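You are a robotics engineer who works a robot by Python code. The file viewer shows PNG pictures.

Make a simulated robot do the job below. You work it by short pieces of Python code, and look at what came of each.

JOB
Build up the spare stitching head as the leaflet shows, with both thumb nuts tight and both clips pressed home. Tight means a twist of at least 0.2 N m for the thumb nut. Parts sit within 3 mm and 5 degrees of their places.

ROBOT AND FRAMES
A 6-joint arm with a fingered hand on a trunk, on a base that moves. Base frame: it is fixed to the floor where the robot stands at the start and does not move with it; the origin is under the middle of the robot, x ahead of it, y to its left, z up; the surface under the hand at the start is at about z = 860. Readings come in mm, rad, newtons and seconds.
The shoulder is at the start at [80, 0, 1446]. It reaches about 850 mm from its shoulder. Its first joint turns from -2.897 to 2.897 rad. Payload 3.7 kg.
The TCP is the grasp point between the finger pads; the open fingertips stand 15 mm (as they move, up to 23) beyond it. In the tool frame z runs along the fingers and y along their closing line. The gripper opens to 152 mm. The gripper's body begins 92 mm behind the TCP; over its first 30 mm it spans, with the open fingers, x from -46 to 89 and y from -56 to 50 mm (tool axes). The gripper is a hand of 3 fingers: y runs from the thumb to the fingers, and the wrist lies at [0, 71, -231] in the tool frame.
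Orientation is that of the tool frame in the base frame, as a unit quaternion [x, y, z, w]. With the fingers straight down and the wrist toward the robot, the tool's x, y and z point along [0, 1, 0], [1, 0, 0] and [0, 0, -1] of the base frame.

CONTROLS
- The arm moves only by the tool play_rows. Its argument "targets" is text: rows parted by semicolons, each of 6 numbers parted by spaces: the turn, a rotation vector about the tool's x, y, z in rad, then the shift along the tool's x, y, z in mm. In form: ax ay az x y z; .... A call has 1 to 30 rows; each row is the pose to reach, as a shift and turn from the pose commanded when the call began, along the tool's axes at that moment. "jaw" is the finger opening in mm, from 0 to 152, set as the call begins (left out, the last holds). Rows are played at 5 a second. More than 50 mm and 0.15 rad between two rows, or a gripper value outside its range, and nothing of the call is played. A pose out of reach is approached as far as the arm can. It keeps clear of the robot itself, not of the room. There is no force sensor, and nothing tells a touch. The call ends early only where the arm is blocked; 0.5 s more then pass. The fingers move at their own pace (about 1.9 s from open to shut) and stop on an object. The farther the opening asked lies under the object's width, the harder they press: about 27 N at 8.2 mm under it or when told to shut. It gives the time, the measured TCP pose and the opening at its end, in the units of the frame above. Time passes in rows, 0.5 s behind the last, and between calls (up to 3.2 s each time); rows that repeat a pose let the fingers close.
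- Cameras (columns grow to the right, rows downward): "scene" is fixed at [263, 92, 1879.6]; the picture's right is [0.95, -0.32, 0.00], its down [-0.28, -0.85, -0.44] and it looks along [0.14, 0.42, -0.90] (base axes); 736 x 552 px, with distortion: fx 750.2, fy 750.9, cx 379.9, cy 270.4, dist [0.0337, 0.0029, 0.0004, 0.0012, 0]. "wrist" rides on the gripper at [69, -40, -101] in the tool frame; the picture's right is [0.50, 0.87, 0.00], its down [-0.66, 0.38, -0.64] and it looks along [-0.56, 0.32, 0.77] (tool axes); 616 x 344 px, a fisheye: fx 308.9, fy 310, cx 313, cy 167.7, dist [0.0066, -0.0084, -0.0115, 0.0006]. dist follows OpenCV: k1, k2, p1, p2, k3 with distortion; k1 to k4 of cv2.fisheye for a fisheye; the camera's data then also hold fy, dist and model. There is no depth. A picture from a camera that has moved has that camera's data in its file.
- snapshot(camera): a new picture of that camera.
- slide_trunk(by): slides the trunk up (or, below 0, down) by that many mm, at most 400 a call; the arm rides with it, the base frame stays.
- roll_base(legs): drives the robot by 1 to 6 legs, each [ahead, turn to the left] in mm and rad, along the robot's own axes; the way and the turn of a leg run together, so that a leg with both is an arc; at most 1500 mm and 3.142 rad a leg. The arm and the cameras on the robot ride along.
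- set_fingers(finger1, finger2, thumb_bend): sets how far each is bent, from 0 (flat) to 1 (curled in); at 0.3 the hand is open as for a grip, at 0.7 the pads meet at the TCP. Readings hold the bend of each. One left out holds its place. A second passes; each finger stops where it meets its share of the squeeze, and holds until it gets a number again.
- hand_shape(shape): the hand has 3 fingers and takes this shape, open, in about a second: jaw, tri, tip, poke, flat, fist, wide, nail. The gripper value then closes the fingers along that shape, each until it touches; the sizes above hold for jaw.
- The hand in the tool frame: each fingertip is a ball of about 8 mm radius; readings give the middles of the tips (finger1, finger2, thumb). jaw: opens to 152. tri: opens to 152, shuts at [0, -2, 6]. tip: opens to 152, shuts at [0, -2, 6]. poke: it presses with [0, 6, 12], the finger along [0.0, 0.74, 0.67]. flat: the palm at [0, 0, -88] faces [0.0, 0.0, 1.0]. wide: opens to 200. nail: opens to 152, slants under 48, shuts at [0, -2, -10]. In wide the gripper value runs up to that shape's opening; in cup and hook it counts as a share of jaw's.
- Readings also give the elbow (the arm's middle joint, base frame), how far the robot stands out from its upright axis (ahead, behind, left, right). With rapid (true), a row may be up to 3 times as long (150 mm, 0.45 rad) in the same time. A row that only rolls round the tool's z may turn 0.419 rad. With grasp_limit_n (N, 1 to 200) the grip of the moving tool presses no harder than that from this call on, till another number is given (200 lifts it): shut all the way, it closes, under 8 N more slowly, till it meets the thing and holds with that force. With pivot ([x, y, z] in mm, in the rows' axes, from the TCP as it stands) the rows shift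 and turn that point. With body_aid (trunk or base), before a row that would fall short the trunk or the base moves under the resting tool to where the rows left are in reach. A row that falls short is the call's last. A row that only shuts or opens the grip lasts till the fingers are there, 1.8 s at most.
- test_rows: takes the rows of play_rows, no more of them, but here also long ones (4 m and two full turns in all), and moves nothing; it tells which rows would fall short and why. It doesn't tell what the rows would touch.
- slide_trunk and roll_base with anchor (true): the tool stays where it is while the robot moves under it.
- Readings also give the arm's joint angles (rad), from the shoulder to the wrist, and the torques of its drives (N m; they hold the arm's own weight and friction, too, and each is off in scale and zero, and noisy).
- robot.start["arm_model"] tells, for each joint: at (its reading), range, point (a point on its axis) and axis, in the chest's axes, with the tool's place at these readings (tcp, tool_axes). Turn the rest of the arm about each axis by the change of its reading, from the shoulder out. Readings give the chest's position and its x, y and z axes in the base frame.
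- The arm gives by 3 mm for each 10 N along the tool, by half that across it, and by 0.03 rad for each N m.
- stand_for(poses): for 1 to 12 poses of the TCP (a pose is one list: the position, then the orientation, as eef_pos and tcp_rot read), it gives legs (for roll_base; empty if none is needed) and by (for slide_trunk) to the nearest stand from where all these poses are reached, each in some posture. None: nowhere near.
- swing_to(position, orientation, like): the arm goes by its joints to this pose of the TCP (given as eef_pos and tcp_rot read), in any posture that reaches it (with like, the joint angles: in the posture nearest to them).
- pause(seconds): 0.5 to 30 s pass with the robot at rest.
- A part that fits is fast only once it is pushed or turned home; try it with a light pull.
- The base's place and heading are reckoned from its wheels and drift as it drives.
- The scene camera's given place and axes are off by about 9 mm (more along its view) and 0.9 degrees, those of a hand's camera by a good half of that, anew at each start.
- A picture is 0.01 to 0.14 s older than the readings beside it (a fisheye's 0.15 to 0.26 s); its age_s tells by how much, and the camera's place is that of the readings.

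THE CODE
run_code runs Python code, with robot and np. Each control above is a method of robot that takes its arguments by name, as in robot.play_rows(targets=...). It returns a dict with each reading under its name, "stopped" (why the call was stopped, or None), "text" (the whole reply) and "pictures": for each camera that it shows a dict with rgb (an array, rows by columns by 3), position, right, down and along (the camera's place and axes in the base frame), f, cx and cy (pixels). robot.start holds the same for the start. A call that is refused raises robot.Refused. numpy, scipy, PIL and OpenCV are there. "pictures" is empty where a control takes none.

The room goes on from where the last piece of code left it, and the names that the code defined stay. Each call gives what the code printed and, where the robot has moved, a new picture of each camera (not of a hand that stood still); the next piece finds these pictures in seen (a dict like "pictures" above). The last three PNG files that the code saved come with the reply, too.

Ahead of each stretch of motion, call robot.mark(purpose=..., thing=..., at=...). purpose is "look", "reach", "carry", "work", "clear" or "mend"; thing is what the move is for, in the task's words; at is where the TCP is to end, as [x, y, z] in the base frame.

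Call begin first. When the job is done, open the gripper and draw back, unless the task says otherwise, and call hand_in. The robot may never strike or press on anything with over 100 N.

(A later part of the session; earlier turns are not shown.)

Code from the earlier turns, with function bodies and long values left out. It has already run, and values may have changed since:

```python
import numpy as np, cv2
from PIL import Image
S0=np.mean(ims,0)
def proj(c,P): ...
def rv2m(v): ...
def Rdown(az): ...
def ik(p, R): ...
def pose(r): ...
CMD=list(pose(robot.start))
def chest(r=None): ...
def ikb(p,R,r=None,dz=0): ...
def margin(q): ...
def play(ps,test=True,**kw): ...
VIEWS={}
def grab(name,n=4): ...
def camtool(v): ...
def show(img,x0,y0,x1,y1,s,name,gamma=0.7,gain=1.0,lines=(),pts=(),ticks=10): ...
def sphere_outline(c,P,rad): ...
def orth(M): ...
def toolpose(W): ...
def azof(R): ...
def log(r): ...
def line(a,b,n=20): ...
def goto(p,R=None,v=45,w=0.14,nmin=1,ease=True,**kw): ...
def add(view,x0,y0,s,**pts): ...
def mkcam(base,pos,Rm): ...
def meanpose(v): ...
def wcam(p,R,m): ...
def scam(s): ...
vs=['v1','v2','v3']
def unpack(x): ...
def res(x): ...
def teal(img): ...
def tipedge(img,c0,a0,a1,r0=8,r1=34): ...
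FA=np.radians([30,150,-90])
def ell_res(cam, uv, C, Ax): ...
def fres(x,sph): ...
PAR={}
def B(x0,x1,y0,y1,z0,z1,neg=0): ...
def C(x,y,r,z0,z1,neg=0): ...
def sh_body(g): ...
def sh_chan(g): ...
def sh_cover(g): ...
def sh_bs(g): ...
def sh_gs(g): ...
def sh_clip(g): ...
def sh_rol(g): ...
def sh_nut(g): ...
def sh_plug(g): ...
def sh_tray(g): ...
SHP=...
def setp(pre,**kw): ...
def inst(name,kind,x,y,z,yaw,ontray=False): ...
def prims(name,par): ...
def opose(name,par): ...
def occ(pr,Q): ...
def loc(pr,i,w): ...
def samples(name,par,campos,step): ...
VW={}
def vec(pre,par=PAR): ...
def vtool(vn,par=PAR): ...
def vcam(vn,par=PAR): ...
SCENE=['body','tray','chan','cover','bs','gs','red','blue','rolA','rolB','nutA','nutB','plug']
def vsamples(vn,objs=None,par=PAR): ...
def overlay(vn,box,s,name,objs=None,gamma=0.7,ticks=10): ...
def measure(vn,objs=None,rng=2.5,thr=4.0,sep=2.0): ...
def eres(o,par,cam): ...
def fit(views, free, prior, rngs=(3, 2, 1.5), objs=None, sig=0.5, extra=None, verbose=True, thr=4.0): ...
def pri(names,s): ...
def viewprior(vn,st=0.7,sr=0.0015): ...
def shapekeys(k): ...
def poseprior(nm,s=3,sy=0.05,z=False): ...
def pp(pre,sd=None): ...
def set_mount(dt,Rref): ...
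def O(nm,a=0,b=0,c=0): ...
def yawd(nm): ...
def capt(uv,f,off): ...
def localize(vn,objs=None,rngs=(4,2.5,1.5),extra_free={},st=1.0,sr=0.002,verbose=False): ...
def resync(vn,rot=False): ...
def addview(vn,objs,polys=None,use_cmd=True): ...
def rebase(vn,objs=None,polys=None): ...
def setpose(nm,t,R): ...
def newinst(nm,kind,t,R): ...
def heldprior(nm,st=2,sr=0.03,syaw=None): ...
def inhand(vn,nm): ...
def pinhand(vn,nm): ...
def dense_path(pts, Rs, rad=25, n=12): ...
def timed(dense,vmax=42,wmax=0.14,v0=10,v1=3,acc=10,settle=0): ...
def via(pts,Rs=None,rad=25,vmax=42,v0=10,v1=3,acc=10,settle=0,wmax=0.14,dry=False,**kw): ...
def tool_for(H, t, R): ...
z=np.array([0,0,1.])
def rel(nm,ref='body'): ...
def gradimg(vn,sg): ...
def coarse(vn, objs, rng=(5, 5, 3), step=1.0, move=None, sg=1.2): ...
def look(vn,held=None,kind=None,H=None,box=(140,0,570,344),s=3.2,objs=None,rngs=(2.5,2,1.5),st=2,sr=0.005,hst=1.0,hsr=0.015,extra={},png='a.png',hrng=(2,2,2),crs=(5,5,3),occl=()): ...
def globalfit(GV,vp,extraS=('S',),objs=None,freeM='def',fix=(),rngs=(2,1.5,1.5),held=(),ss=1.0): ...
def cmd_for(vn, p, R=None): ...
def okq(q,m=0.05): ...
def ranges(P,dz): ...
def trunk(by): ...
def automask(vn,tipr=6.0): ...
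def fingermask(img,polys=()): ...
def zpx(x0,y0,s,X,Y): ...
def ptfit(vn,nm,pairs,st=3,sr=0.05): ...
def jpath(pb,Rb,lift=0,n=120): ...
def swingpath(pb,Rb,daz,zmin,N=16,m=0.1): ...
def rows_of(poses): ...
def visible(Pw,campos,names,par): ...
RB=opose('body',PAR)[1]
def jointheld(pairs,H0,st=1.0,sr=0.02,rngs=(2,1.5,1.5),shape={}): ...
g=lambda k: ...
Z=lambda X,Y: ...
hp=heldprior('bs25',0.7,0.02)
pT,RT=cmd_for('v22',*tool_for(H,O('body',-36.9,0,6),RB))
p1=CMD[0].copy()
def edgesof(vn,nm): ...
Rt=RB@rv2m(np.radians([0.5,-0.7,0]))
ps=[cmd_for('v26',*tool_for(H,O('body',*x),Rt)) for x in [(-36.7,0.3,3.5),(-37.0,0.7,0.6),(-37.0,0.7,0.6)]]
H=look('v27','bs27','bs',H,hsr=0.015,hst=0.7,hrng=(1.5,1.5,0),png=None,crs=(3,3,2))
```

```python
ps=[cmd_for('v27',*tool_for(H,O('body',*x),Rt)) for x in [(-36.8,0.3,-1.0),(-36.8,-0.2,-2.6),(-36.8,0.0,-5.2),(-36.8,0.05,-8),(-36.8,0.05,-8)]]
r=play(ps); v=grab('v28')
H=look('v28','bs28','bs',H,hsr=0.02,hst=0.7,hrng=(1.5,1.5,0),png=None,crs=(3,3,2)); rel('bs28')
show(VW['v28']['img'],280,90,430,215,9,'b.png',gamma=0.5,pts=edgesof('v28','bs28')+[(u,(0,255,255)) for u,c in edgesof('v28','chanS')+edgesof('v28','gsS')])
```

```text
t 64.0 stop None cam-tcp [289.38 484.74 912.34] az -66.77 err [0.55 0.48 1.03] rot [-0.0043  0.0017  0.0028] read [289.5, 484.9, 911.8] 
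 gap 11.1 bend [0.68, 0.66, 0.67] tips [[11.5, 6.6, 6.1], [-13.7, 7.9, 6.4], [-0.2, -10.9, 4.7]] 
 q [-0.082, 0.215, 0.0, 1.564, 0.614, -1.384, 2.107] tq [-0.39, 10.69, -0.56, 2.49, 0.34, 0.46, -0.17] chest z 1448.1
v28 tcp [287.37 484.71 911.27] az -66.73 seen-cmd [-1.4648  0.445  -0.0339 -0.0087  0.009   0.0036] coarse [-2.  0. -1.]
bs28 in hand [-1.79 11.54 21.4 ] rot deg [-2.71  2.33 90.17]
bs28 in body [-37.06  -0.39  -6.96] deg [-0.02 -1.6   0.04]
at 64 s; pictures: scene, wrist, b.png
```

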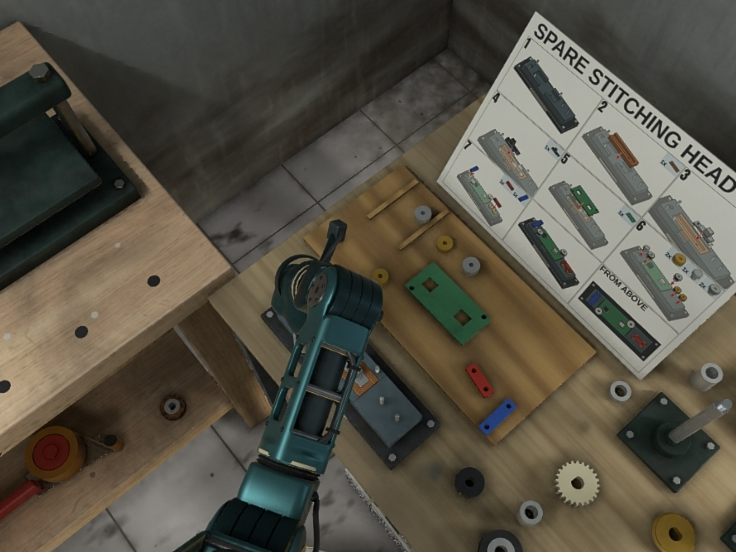

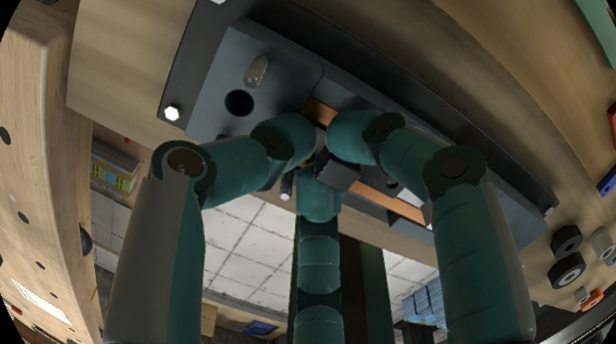

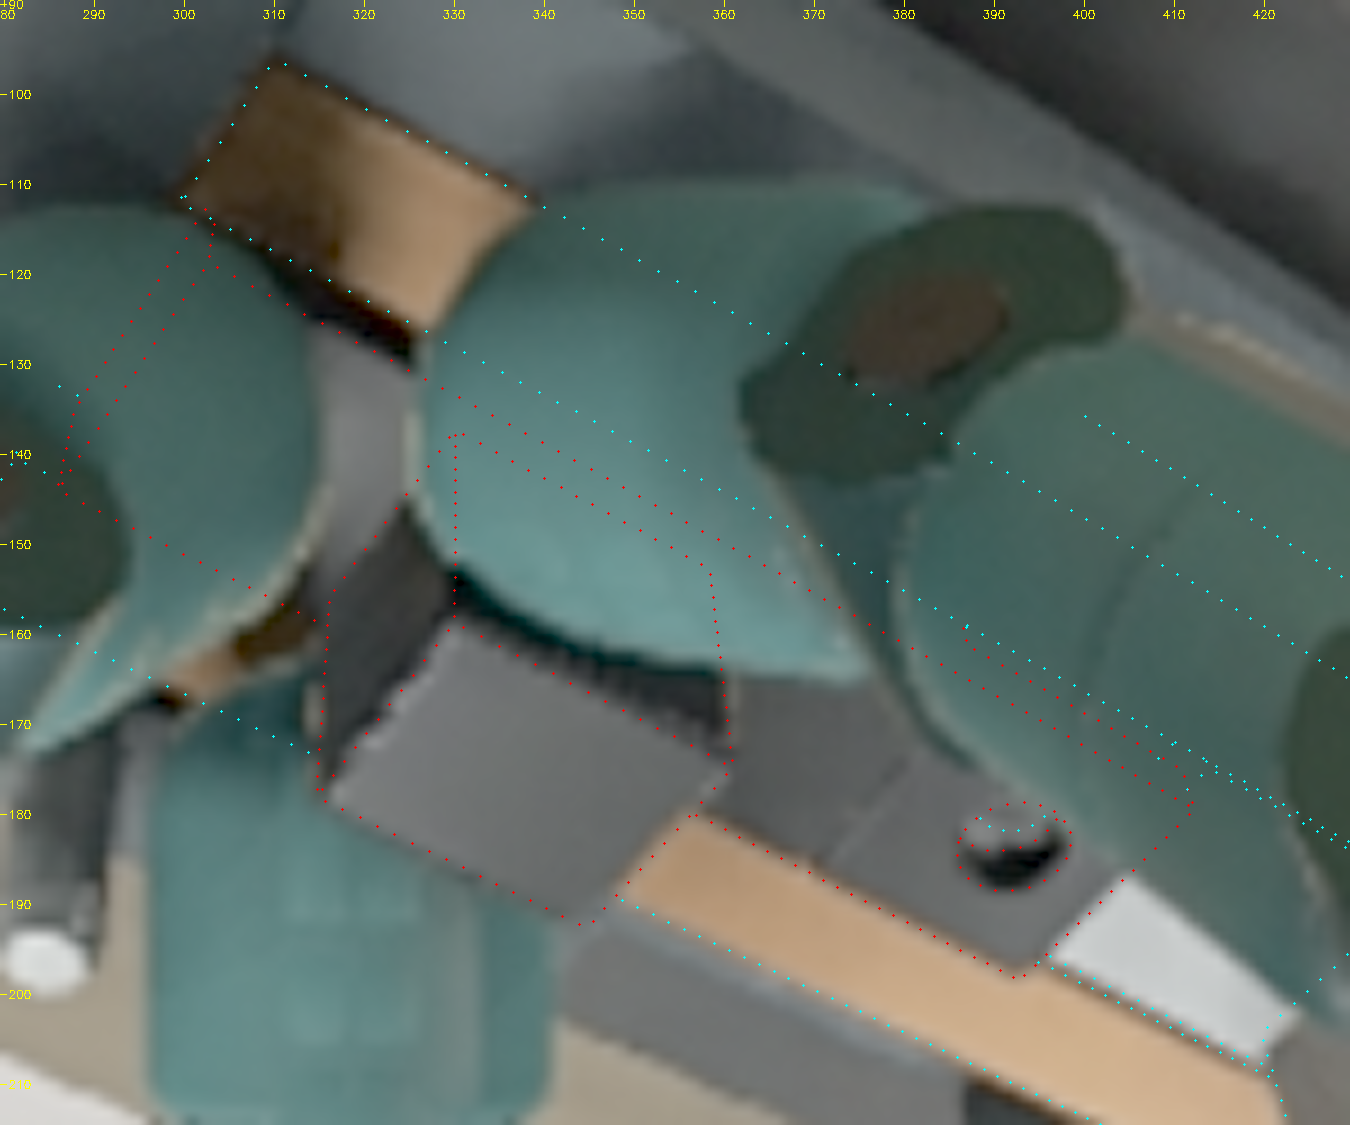

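```python
robot.mark(purpose='clear',thing='black slider',at=(CMD[0]+[0,0,36]).round().tolist())
p0,R0_=CMD[0].copy(),CMD[1]
ps=[(p0,R0_),(p0+[0,0,1],R0_),(p0+[0,0,4],R0_)]+[(p0+[0,0,h],line((p0,R0_),(p0,Rdown(293)),11)[k][1]) for h,k in((13,3),(26,7),(36,10))]
r=play(ps,jaw=32); v=grab('v29')
newinst('bsS','bs',O('body',-36.7,0,-9.5),RB); SCENE.append('bsS')
look('v29',box=(160,0,480,260),s=4.2,extra={**poseprior('bsS',1.5,0.02),**pri(['@bsS.z'],1),**pri(['@bsS.ry'],0.02),**poseprior('gsS',1,0.01)}); rel('bsS'); rel('gsS')
```

```text
t 66.4 stop None cam-tcp [289.61 486.48 946.79] az -66.76 err [ 0.77  2.22 -0.52] rot [0.0018 0.0022 0.0043] read [289.8, 484.8, 946.4] 
 gap 33.2 bend [0.61, 0.61, 0.61] tips [[22.4, 12.4, 6.3], [-20.9, 12.1, 6.7], [-0.4, -26.1, 6.2]] 
 q [-0.091, 0.246, 0.0, 1.66, 0.585, -1.506, 2.197] tq [-0.61, 12.67, -0.29, 2.66, 0.37, 0.52, -0.14] chest z 1448.1
v29 tcp [287.99 484.4  945.19] az -66.86 seen-cmd [-0.8448  0.1329 -2.1189  0.0039  0.0066  0.0024] coarse [-1.  0. -3.]
bsS in body [-37.38  -0.02  -8.55] deg [-0.    0.32  0.31]
gsS in body [31.7  -0.42 -9.36] deg [ 0.    0.   -0.36]
at 66 s; pictures: scene, wrist, a.png
```

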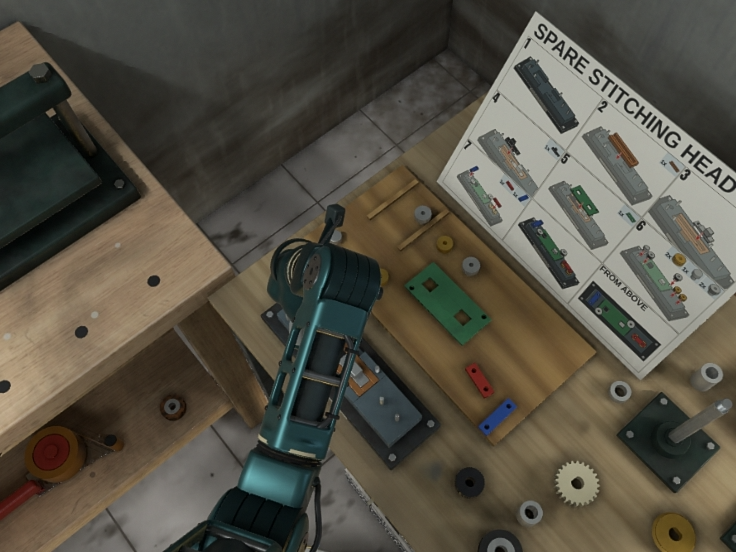

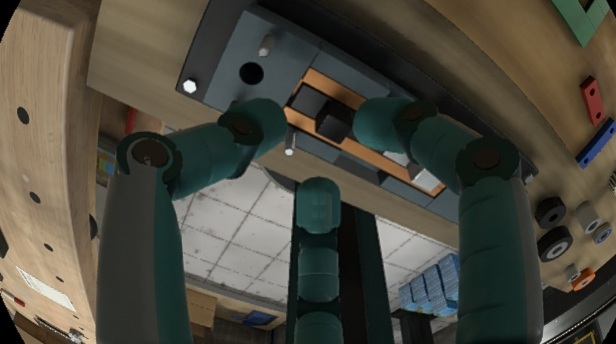

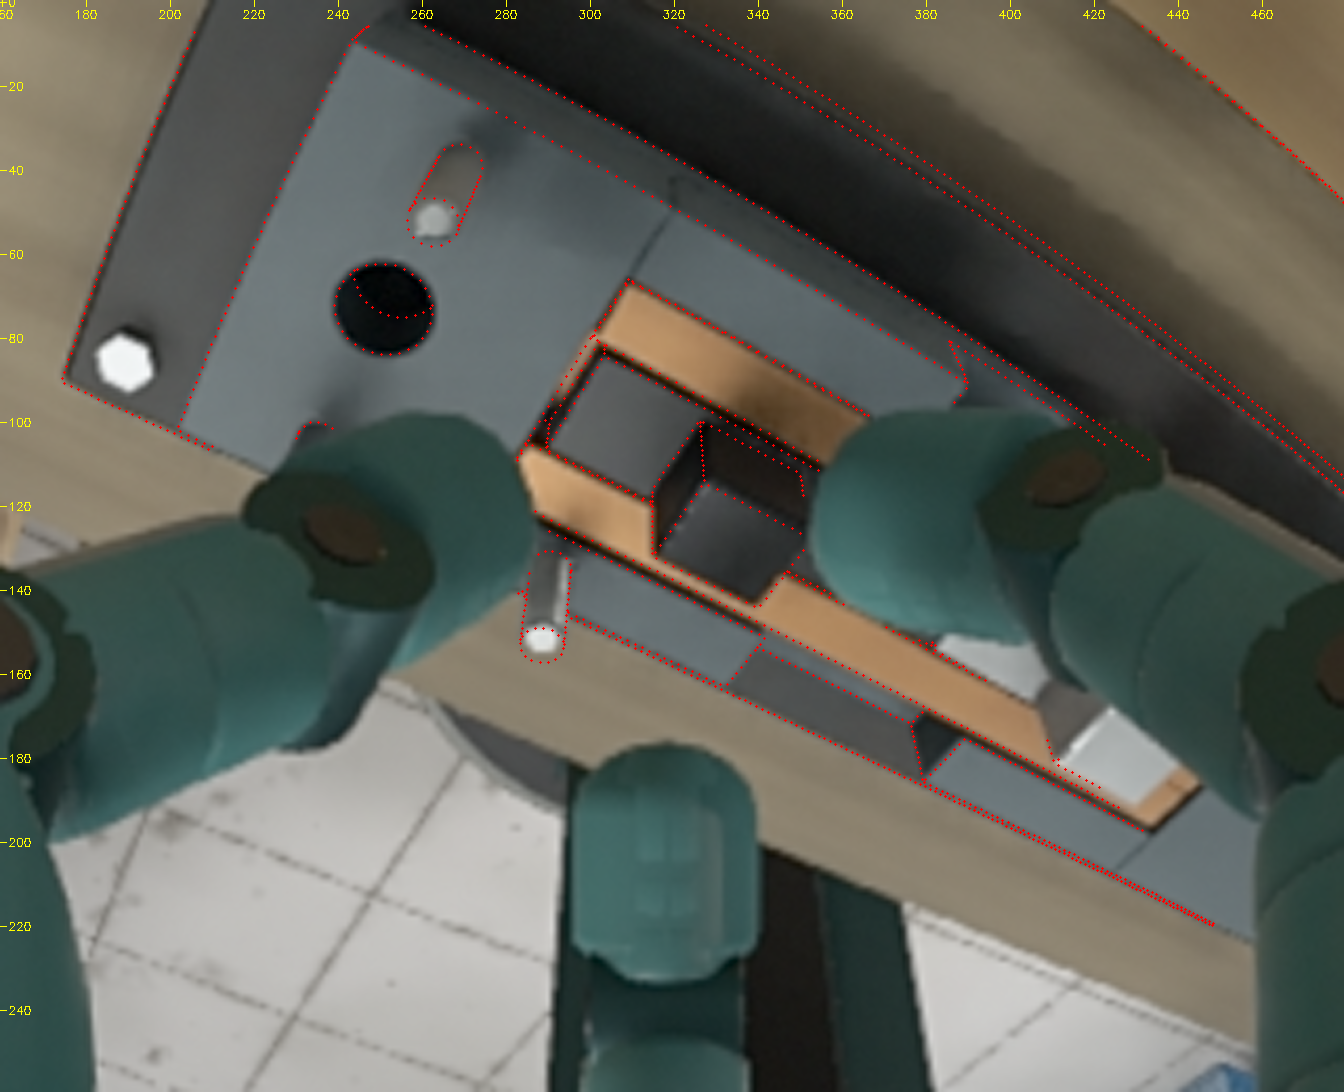

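```python
azc=yawd('cover')-30; pg=O('cover',0,12.7,13.5)
robot.mark(purpose='reach',thing='green cover',at=pg.round().tolist())
ph=pg+[0,0,26]+[1.0,0.3,0.3]; pm=ph+[-15,0,38]
r=via([pm,ph],[azc,azc],rad=25,v0=12,v1=4,acc=11,jaw=88,grasp_limit_n=8,settle=1); v=grab('v30')
look('v30',box=(60,0,580,344),s=2.6,extra=poseprior('cover',1.0,0.02)); pinhand('v30','cover'); pp('@cover')
VW['S30']=dict(kind='S',img=v['scene']['img'],mask=np.zeros(S0.shape[:2],bool),objs=['body','chanS','gsS','bsS'])
show(v['scene']['img'],270,290,400,420,9,'b.png')
```

```text
t 68.8 stop None cam-tcp [489.21 483.88 907.14] az -96.52 err [-0.04  1.12 -0.75] rot [-0.0024 -0.0019 -0.0001] read [490.9, 483.2, 907.6] 
 gap 87.2 bend [0.47, 0.47, 0.47] tips [[44.7, 26.2, 5.6], [-45.1, 25.8, 6.2], [0.2, -51.2, 6.3]] 
 q [0.194, 0.623, 0.0, 0.883, 0.553, -1.045, 2.178] tq [-0.76, 17.55, -0.37, 3.39, 0.36, 0.58, -0.21] chest z 1448.1
v30 tcp [489.7  482.9  907.06] az -96.51 seen-cmd [ 0.4439  0.1396 -0.831  -0.0002 -0.001   0.    ] coarse [ 0.  0. -1.]
cover in hand [-12.35   7.12  38.96] rot deg [-0.03 -0.05 59.87]
@cover x=476.66 y=477.22 z=0.00 yaw=-66.38 rx=0.00 ry=0.00
at 69 s; pictures: scene, wrist, a.png, b.png
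```

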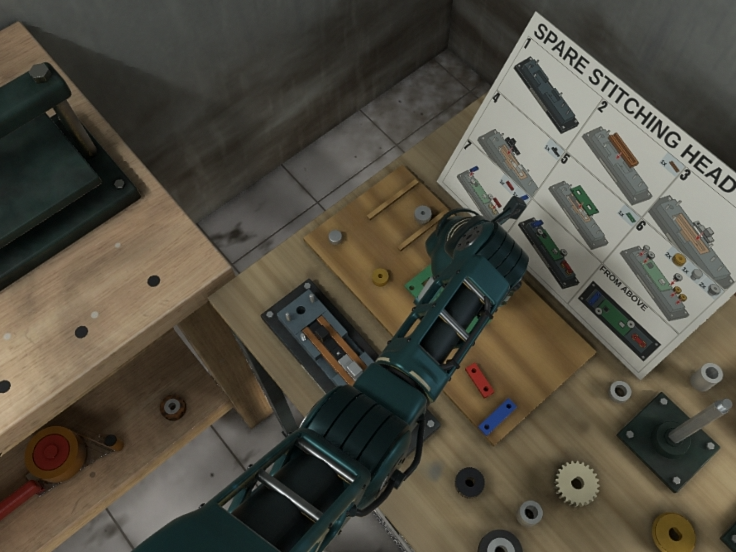

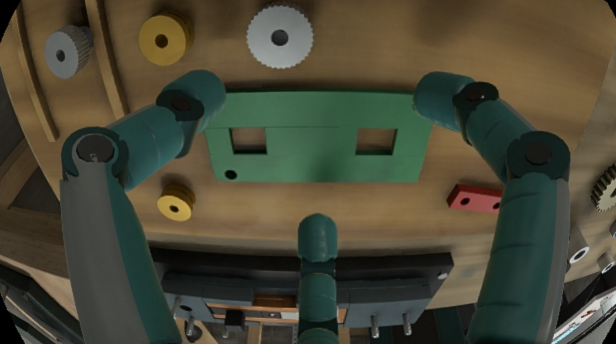

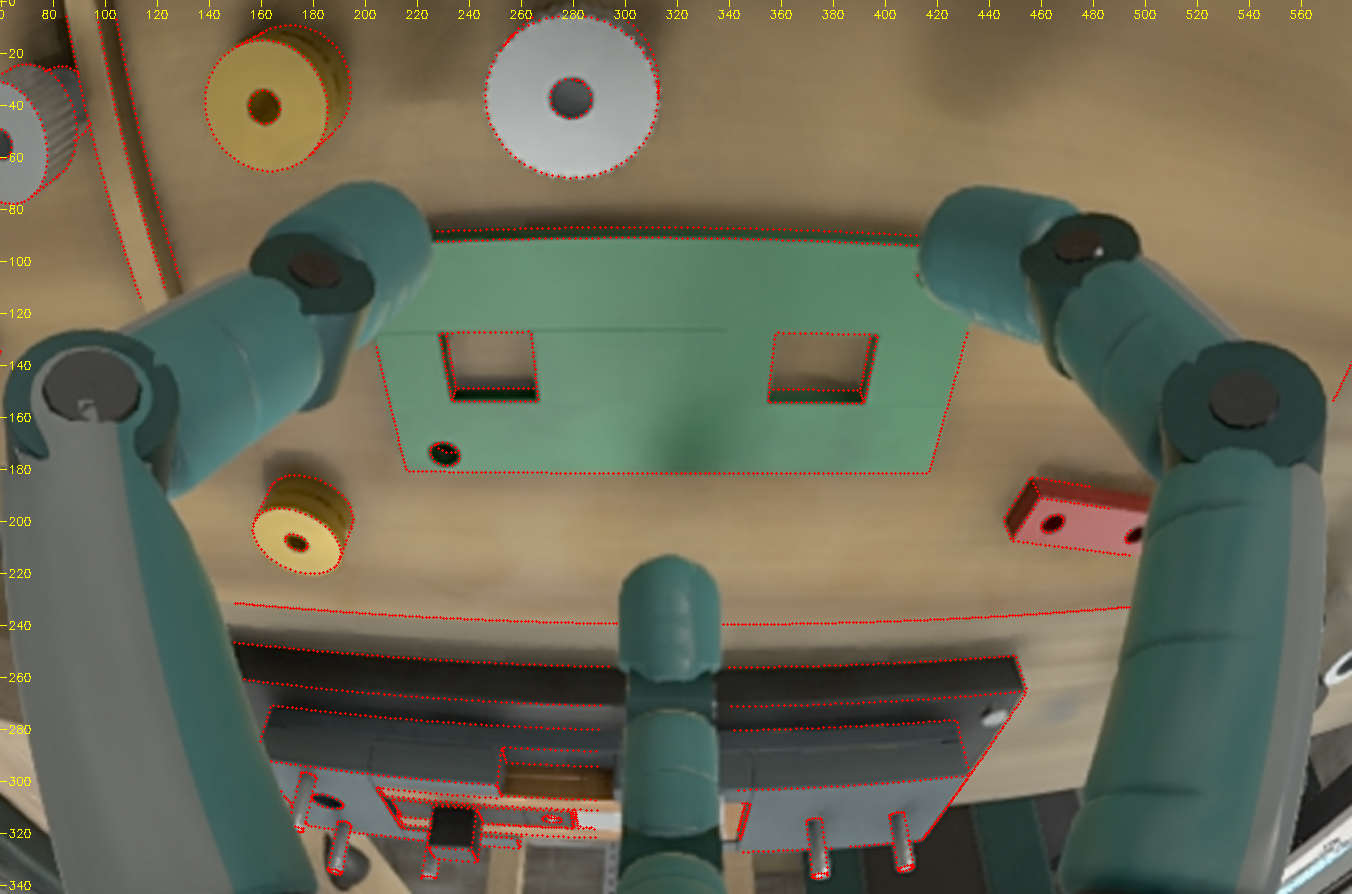

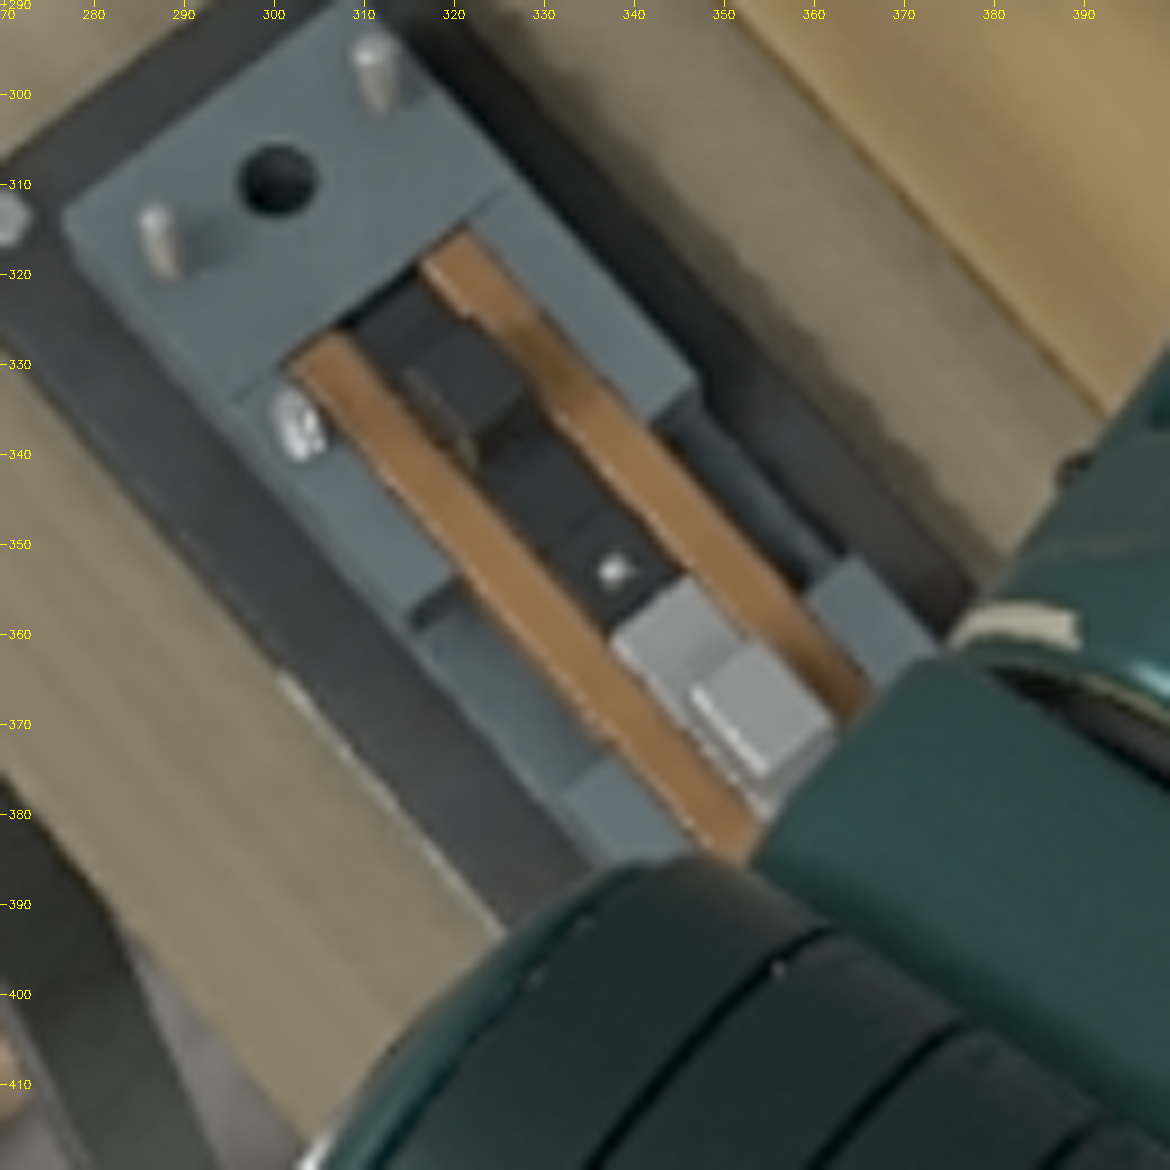

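```python
GV=['v1','v2','v3','v4','v5','v6','v9','v10','v16','v17','v23','v24','v29','v30']
for k in GV: 
    if k not in vs: rebase(k)
VP={k:(0.8,0.004) for k in GV}; VP.update({'v1':(2,0.004),'v2':(3,0.004),'v3':(3,0.004),'v5':(1.5,0.004),'v16':(1.5,0.004),'v17':(1.5,0.004),'v23':(1.5,0.004),'v29':(1.5,0.004)})
FIXED=['body.sr','body.pr','body.gr','gs.hr','gs.ph','gs.ha','body.sh','body.lh','body.rh']
setp('body',sh=16.3,lh=19.6,rh=20.3)
VW['S30']['mask'][:]=True; VW['S30']['mask'][280:362,260:360]=False; VW['S30']['mask'][350:378,300:360]=False
sd=globalfit(GV,VP,('S','S30'),freeM='abdef',ss=0.5)
for k in SHP: pp(k)
for k in SCENE: pp('@'+k)
for k in ('chanS','gsS','bsS'): rel(k)
pinhand('v30','cover')
```

```text
rng 2 n 40099 med 0.204
rng 1.5 n 39709 med 0.196
rng 1.5 n 39676 med 0.197
M [-1.7711 -2.7019  1.5     0.0019 -0.0029  0.0073]
v1 [ 361.  402. 1011.] [ 1.5994  2.6047 -1.4544 -0.0039  0.001   0.0003]
v2 [449. 399. 976.] [ 0.3985  0.7168 -0.5507 -0.002   0.0025  0.0019]
v3 [584. 396. 946.] [ 0.9487  0.117  -0.8538 -0.0012  0.0028  0.0008]
v4 [584. 396. 946.] [ 0.2966  0.0954 -0.5243 -0.0003 -0.0017  0.0008]
v5 [555. 391. 910.] [ 0.8028 -0.3834 -0.7218 -0.0021 -0.0002 -0.0036]
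v6 [558. 392. 885.] [ 0.5843 -0.5922 -0.3861 -0.0021  0.0003 -0.006 ]
v9 [287. 431. 924.] [-0.8618  0.0023  1.4134  0.0029  0.002  -0.0011]
v10 [386. 428. 899.] [-0.4675 -0.4067  0.8669  0.0007 -0.0025  0.0005]
v16 [288. 433. 939.] [-0.8524 -0.4543 -0.8884  0.0008 -0.0044  0.0021]
v17 [410. 620. 917.] [-0.6418  1.8598 -1.2813  0.0016  0.0006 -0.0016]
v23 [316. 416. 945.] [-1.7603 -0.9814 -1.2727  0.      0.0031  0.001 ]
v24 [523. 370. 913.] [-0.2882 -0.2114  1.1182 -0.0045  0.0034  0.0042]
v29 [289. 484. 947.] [-0.108   0.5069 -1.8388  0.0041  0.0036  0.002 ]
v30 [489. 483. 908.] [ 0.9307  0.1859 -0.5152 -0.0012 -0.0034  0.0001]
body aL=-105.19 aR=136.22 hw=29.01 h=22.27 pl=63.00 pw=18.36 pd=14.09 nh=18.79 ha=-87.30 hr=6.29 lb=20.92 pr=2.70 lh=19.60 sa=51.19 sb=23.77 sr=2.80 sh=16.30 r1=87.65 r2=118.01 rh=20.30 ga=30.53 gr=2.50 gh=-9.71 bL=-127.97 bR=157.76 bw=44.66 bh=15.06
chan l=61.99 w=17.51 h=12.69 gl=54.45 gw=8.62 f=4.57 ha=30.19 hr=3.75
cover l=61.22 w=29.16 h=4.57 a0=-46.84 a1=-27.77 b0=20.67 b1=41.90 ww=8.72 ha=50.89 hb=23.74 hr=3.57
bs a0=-22.92 a1=24.13 a2=40.28 w=7.77 h=7.79 t=4.38 ll=7.57 lw=6.32 lh=23.97 ha=33.26 hr=3.25
gs a0=22.08 a1=-27.08 a2=-43.05 w=8.03 h=7.33 t=3.21 ll=8.71 lw=6.50 lh=23.71 ha=-35.10 hr=2.30 ph=7.00
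red l=23.91 w=7.93 h=7.65 ha=15.09 hr=3.25
blue l=29.05 w=7.89 h=7.58 ha=21.15 hr=3.26
rol r=12.09 h=11.88 hr=3.14
nut r=12.80 h=21.88 s=11.86 sr=8.33 hr=3.17
plug r=9.71 h=13.54 s=1.13 sr=5.11
tray l=207.07 w=100.36 h=3.14 ra=-165.45 rb=-94.94 rw=3.87 r0=-4.64 r1=95.61 rh=6.22
@body x=305.29 y=440.49 z=896.67 yaw=-66.98 rx=0.00 ry=0.00
@tray x=478.38 y=496.04 z=868.50 yaw=-66.94 rx=0.00 ry=0.00
@cover x=476.86 y=477.67 z=0.00 yaw=-66.46 rx=0.00 ry=0.00
@red x=479.50 y=354.18 z=0.00 yaw=-77.46 rx=0.00 ry=0.00
@blue x=484.15 y=299.30 z=0.00 yaw=24.25 rx=0.00 ry=0.00
@rolA x=504.42 y=566.31 z=0.00 yaw=0.00 rx=0.00 ry=0.00
@rolB x=396.14 y=544.30 z=0.00 yaw=0.00 rx=0.00 ry=0.00
@nutA x=526.26 y=516.22 z=0.00 yaw=0.00 rx=0.00 ry=0.00
@nutB x=487.55 y=619.56 z=0.00 yaw=0.00 rx=0.00 ry=0.00
@plug x=351.44 y=627.14 z=0.00 yaw=0.00 rx=0.00 ry=0.00
@chanS x=305.39 y=440.84 z=882.98 yaw=-66.93 rx=0.11 ry=-0.06
@gsS x=317.73 y=411.42 z=888.08 yaw=-67.15 rx=-0.02 ry=0.03
@bsS x=290.60 y=474.70 z=887.45 yaw=-66.27 rx=-0.02 ry=0.31
chanS in body [ -0.28   0.23 -13.69] deg [ 0.11 -0.06  0.05]
gsS in body [31.61  0.08 -8.59] deg [-0.02  0.03 -0.16]
bsS in body [-37.23  -0.14  -9.22] deg [-0.02  0.31  0.72]
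cover in hand [-12.77   6.72  38.84] rot deg [-0.07 -0.21 59.96]
at 69 s; pictures: none, as the robot has not moved
```

```python
RB=opose('body',PAR)[1]
Rn=Rdown(yawd('cover')-30); pg=O('cover',0,12.9,13.2)
pc,Rc_=cmd_for('v30',pg,Rn)
r=via([pc],[Rc_],v0=8,v1=2,acc=7,settle=0); v=grab('v31')
look('v31',png=None,extra=poseprior('cover',0.3,0.005)); pinhand('v31','cover')
r=log(robot.set_fingers(finger2=0.56)); v=grab('v32')
SCENE.remove('cover'); Hg=inhand('v31','cover')
H=look('v32','cv32','cover',Hg,box=(140,30,500,290),s=3.8,hsr=0.01,hrng=(3,3,1)); print(opose('cv32',PAR)[0]-O('cover')); pp('@cv32')
```

```text
t 70.1 stop None cam-tcp [488.7  483.57 886.21] az -96.60 err [0.94 0.93 4.  ] rot [-0.0028 -0.0026 -0.0024] read [488.6, 482.7, 885.8] 
 gap 87.2 bend [0.47, 0.47, 0.47] tips [[44.7, 26.2, 5.6], [-45.1, 25.8, 6.2], [0.2, -51.2, 6.3]] 
 q [0.194, 0.654, 0.0, 0.733, 0.597, -0.949, 2.105] tq [-0.95, 14.41, -0.32, 1.86, 0.35, 0.48, -0.07] chest z 1447.8
v31 tcp [488.79 482.72 884.29] az -96.54 seen-cmd [ 1.0333  0.0807  2.0839 -0.0019 -0.0072 -0.0012] coarse [1. 0. 2.]
cover in hand [-11.35   6.35  15.76] rot deg [-0.1  -0.21 59.87]
t 71.0 stop None cam-tcp [488.15 483.65 885.12] az -96.61 err [0.39 1.01 2.91] rot [-0.003  -0.0012 -0.0025] read [488.6, 483.1, 885.9] 
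 gap 75.6 bend [0.47, 0.49, 0.47] tips [[45.7, 25.9, 5.6], [-42.9, 25.9, 5.7], [0.2, -51.2, 6.3]] 
 q [0.192, 0.654, 0.0, 0.733, 0.597, -0.949, 2.107] tq [0.04, 15.56, -0.45, 1.22, 0.25, 0.55, -0.28] chest z 1447.7
v32 tcp [488.1  483.4  884.05] az -96.57 seen-cmd [ 0.3383  0.7592  1.8379 -0.0023 -0.002  -0.0018] coarse [0. 1. 1.]
cv32 in hand [-10.56   6.89  15.51] rot deg [-0.07  0.29 59.57]
[-0.05705821  0.05633546  0.06811958]
@cv32 x=476.80 y=477.74 z=868.56 yaw=-66.14 rx=-0.02 ry=-0.30
at 71 s; pictures: scene, wrist, a.png
```

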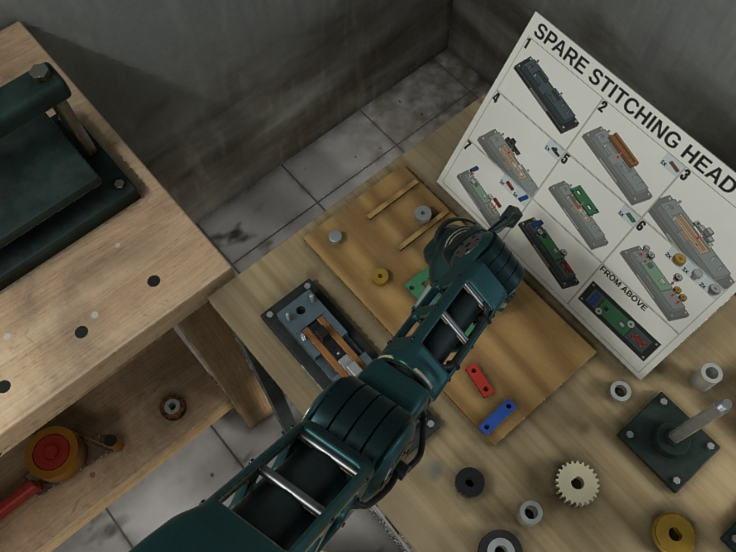

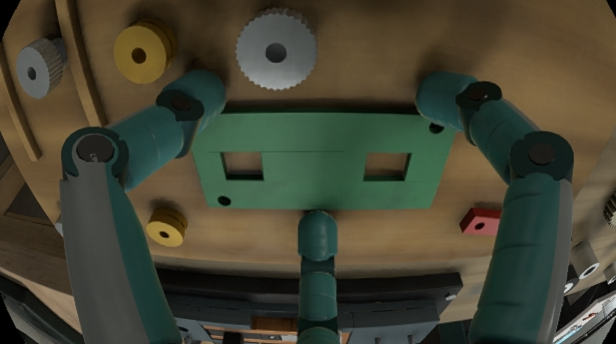

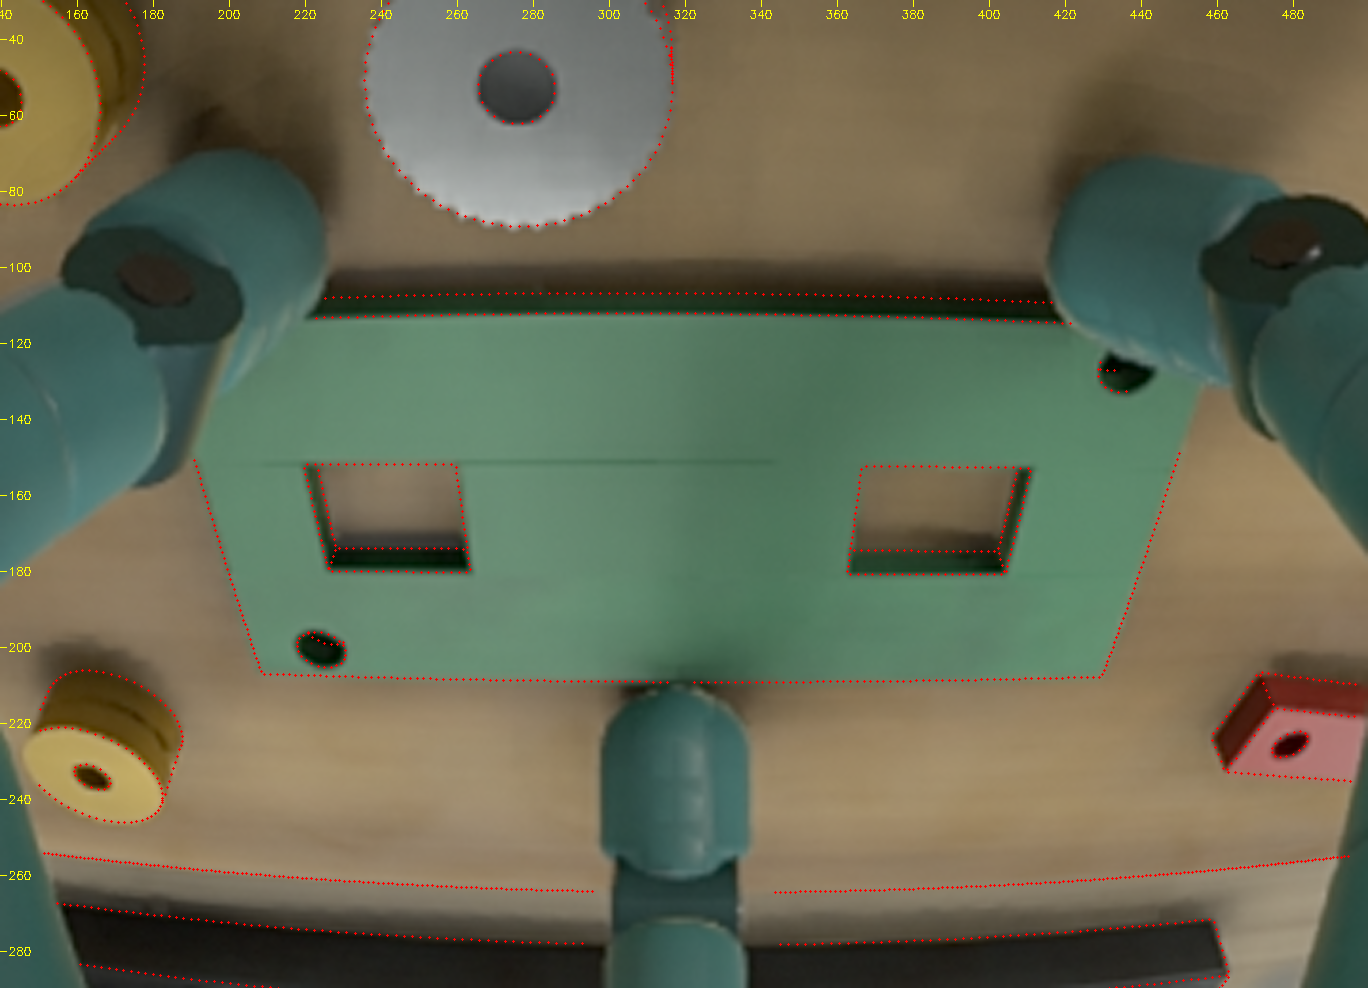

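```python
robot.mark(purpose='carry',thing='green cover',at=O('body',0,12,16).round().tolist())
p0,R0_=CMD[0].copy(),CMD[1]
r=play([(p0+[0,0,h],R0_) for h in (1.2,1.4,1.6,4,9,12,12)],grasp_limit_n=12); v=grab('v33')
H=look('v33','cv33','cover',H,box=(140,30,500,290),s=3.8,hsr=0.03,hrng=(3,3,10)); print(opose('cv33',PAR)[0]-O('cover')); pp('@cv33')
```

```text
t 72.5 stop None cam-tcp [487.84 483.37 892.65] az -96.63 err [ 0.08  0.73 -1.56] rot [-0.0002  0.0018 -0.0029] read [488.6, 482.5, 894.4] 
 gap 76.4 bend [0.47, 0.5, 0.47] tips [[46.1, 26.6, 6.7], [-39.8, 22.6, 6.5], [0.2, -51.2, 6.3]] 
 q [0.195, 0.632, 0.0, 0.812, 0.581, -0.998, 2.14] tq [-1.02, 18.19, -0.47, 2.82, 0.31, 0.64, -0.14] chest z 1447.8
v33 tcp [488.25 483.1  891.89] az -96.55 seen-cmd [ 0.4904  0.4569 -2.3225  0.0016  0.0001 -0.0014] coarse [ 1.  1. -2.]
cv33 in hand [-10.51   6.69  23.22] rot deg [ 0.15  0.33 59.81]
[0.11079408 0.02473793 0.19368062]
@cv33 x=476.96 y=477.71 z=868.69 yaw=-66.36 rx=0.16 ry=0.03
at 73 s; pictures: scene, wrist, a.png
```

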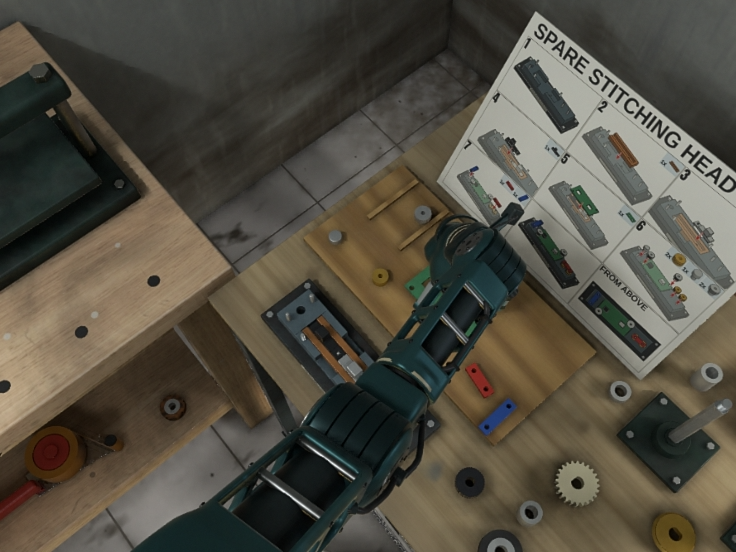

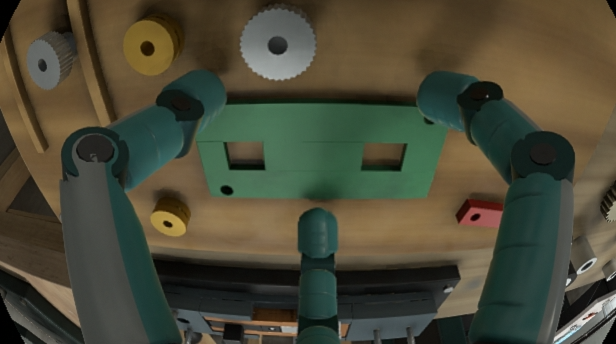

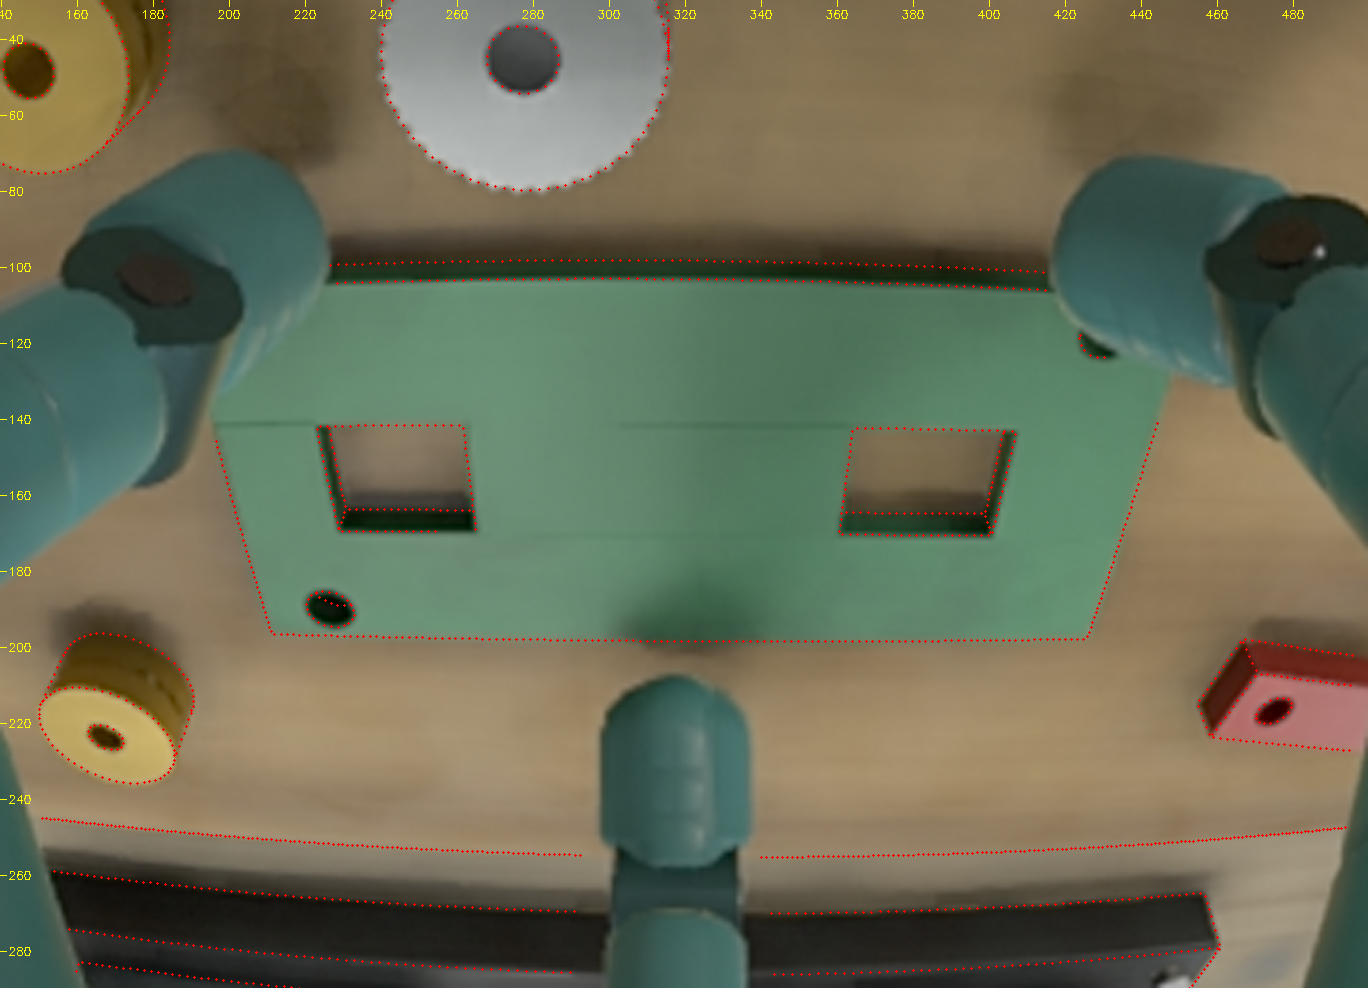

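```python
print(r['text'])
ct=wcam(np.zeros(3),np.eye(3),vec('M'))
def circ(vn,R_): 
    return [(sphere_outline(ct,np.array(t),R_),col) for t in VIEWS[vn]['r']['fingertips']]
A=[]
for vn in ('v30','v24'):
    tp=np.array(VIEWS[vn]['r']['fingertips']); row=[]
    for f in (2,1,0):
        er=np.array([np.cos(FA[f]),np.sin(FA[f]),0]); t=er*(52 if vn=='v30' else 25.4)+[0,0,6]; u=proj(ct,t).round().astype(int)
        row.append(show(VIEWS[vn]['wrist']['img'],u[0]-45,u[1]-40,u[0]+45,u[1]+50,5,None,lines=[(sphere_outline(ct,t,8),(255,0,0)),(sphere_outline(ct,t,10),(255,255,0))],gamma=0.6))
    A.append(np.hstack(row))
Image.fromarray(np.vstack(A)).save('a.png')
```

```text
time_s: 72.5
eef_pos: [488.6, 482.5, 894.4]
tcp_rot: [0.998, -0.057, -0.002, -0.001]
finger_gap: 76.4
shape: fingers
bend: [0.47, 0.5, 0.47]
fingertips: [[46.1, 26.6, 6.7], [-39.8, 22.6, 6.5], [0.2, -51.2, 6.3]]
joint angles: [0.195, 0.632, 0.0, 0.812, 0.581, -0.998, 2.14]
joint torques: [-1.02, 18.19, -0.47, 2.82, 0.31, 0.64, -0.14]
elbow: [279.0, 256.1, 1191.9]
joints allow a turn about the tool's z of: [0.524, -0.349]
trunk travel left (down, up): [-807.0, 33.0]
robot x, y, heading: [46.9, 53.1, 0.862]
stands out: [715.0, 268.0, 304.0, 304.0]
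chest position: [45.5, 53.7, 1447.8]
chest axes: [[0.6538, 0.7567, 0.0001], [-0.7567, 0.6538, 0.0], [-0.0001, -0.0001, 1.0]]
at 73 s; pictures: a.png
```

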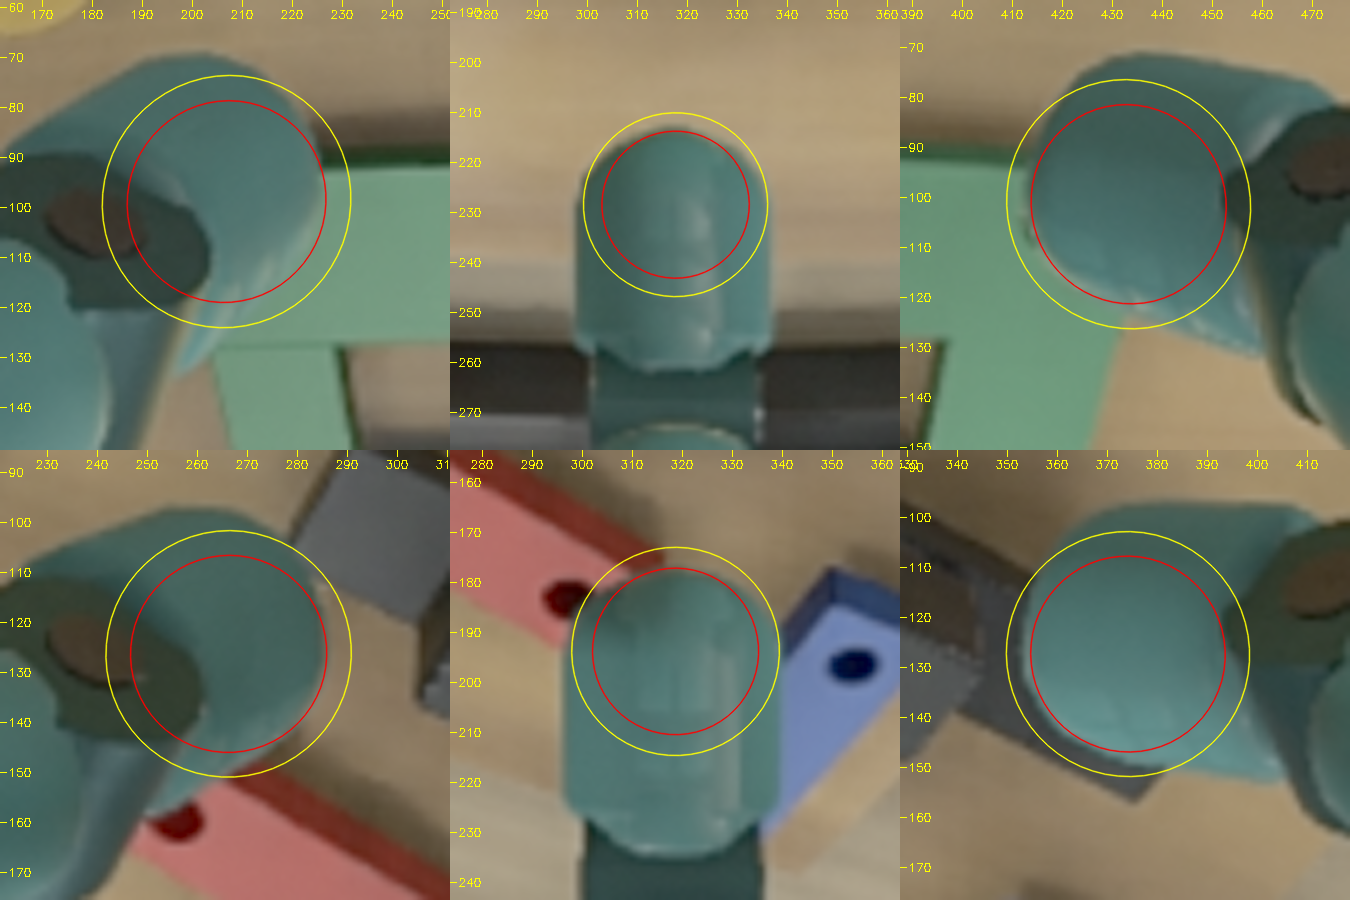

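```python
SCENE.append('cover')
robot.mark(purpose='mend',thing='green cover',at=O('cover',0,12.5,15.6).round().tolist())
pc,Rc_=cmd_for('v30',O('cover',0,12.55,15.5),Rn); p0=CMD[0].copy()
r=play([(p0+(pc-p0)*f,Rc_) for f in (0.05,0.2,0.7,1.0)],jaw=89,grasp_limit_n=13)
r=play([tuple(CMD)],jaw=66); v=grab('v34')
SCENE.remove('cover')
H=look('v34','cv34','cover',inhand('v32','cv32'),box=(140,30,500,290),s=3.8,hsr=0.02,hrng=(3,3,3)); print(opose('cv34',PAR)[0]-O('cover')); pp('@cv34')
```

```text
t 73.9 stop None cam-tcp [488.23 483.69 884.51] az -96.61 err [0.81 1.17 0.  ] rot [-0.0016  0.002  -0.0025] read [488.1, 482.3, 885.2] 
 gap 88.3 bend [0.47, 0.47, 0.47] tips [[46.8, 26.0, 6.0], [-45.4, 25.8, 6.1], [0.2, -53.2, 5.2]] 
 q [0.195, 0.649, 0.0, 0.744, 0.599, -0.955, 2.107] tq [-0.69, 17.04, -0.49, 2.19, 0.29, 0.56, -0.25] chest z 1447.9
t 75.2 stop None cam-tcp [489.26 483.94 886.45] az -96.53 err [1.84 1.41 1.94] rot [-0.0002  0.0031 -0.0011] read [489.2, 483.5, 886.6] 
 gap 63.1 bend [0.55, 0.52, 0.54] tips [[32.9, 19.5, 5.5], [-37.2, 20.4, 5.5], [0.3, -36.1, 5.1]] 
 q [0.195, 0.656, 0.0, 0.738, 0.6, -0.958, 2.107] tq [-0.8, 13.5, -0.35, 1.09, 0.27, 0.19, -0.14] chest z 1447.8
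v34 tcp [489.52 483.31 886.03] az -96.53 seen-cmd [ 2.0967  0.7878  1.5199  0.0013  0.0027 -0.0011] coarse [2. 1. 2.]
cv34 in hand [-12.24   7.54  17.43] rot deg [ 0.13  0.43 60.59]
[-0.46130641 -0.43040321  0.17367736]
@cv34 x=476.39 y=477.26 z=868.67 yaw=-67.12 rx=0.05 ry=-0.03
at 75 s; pictures: scene, wrist, a.png
```

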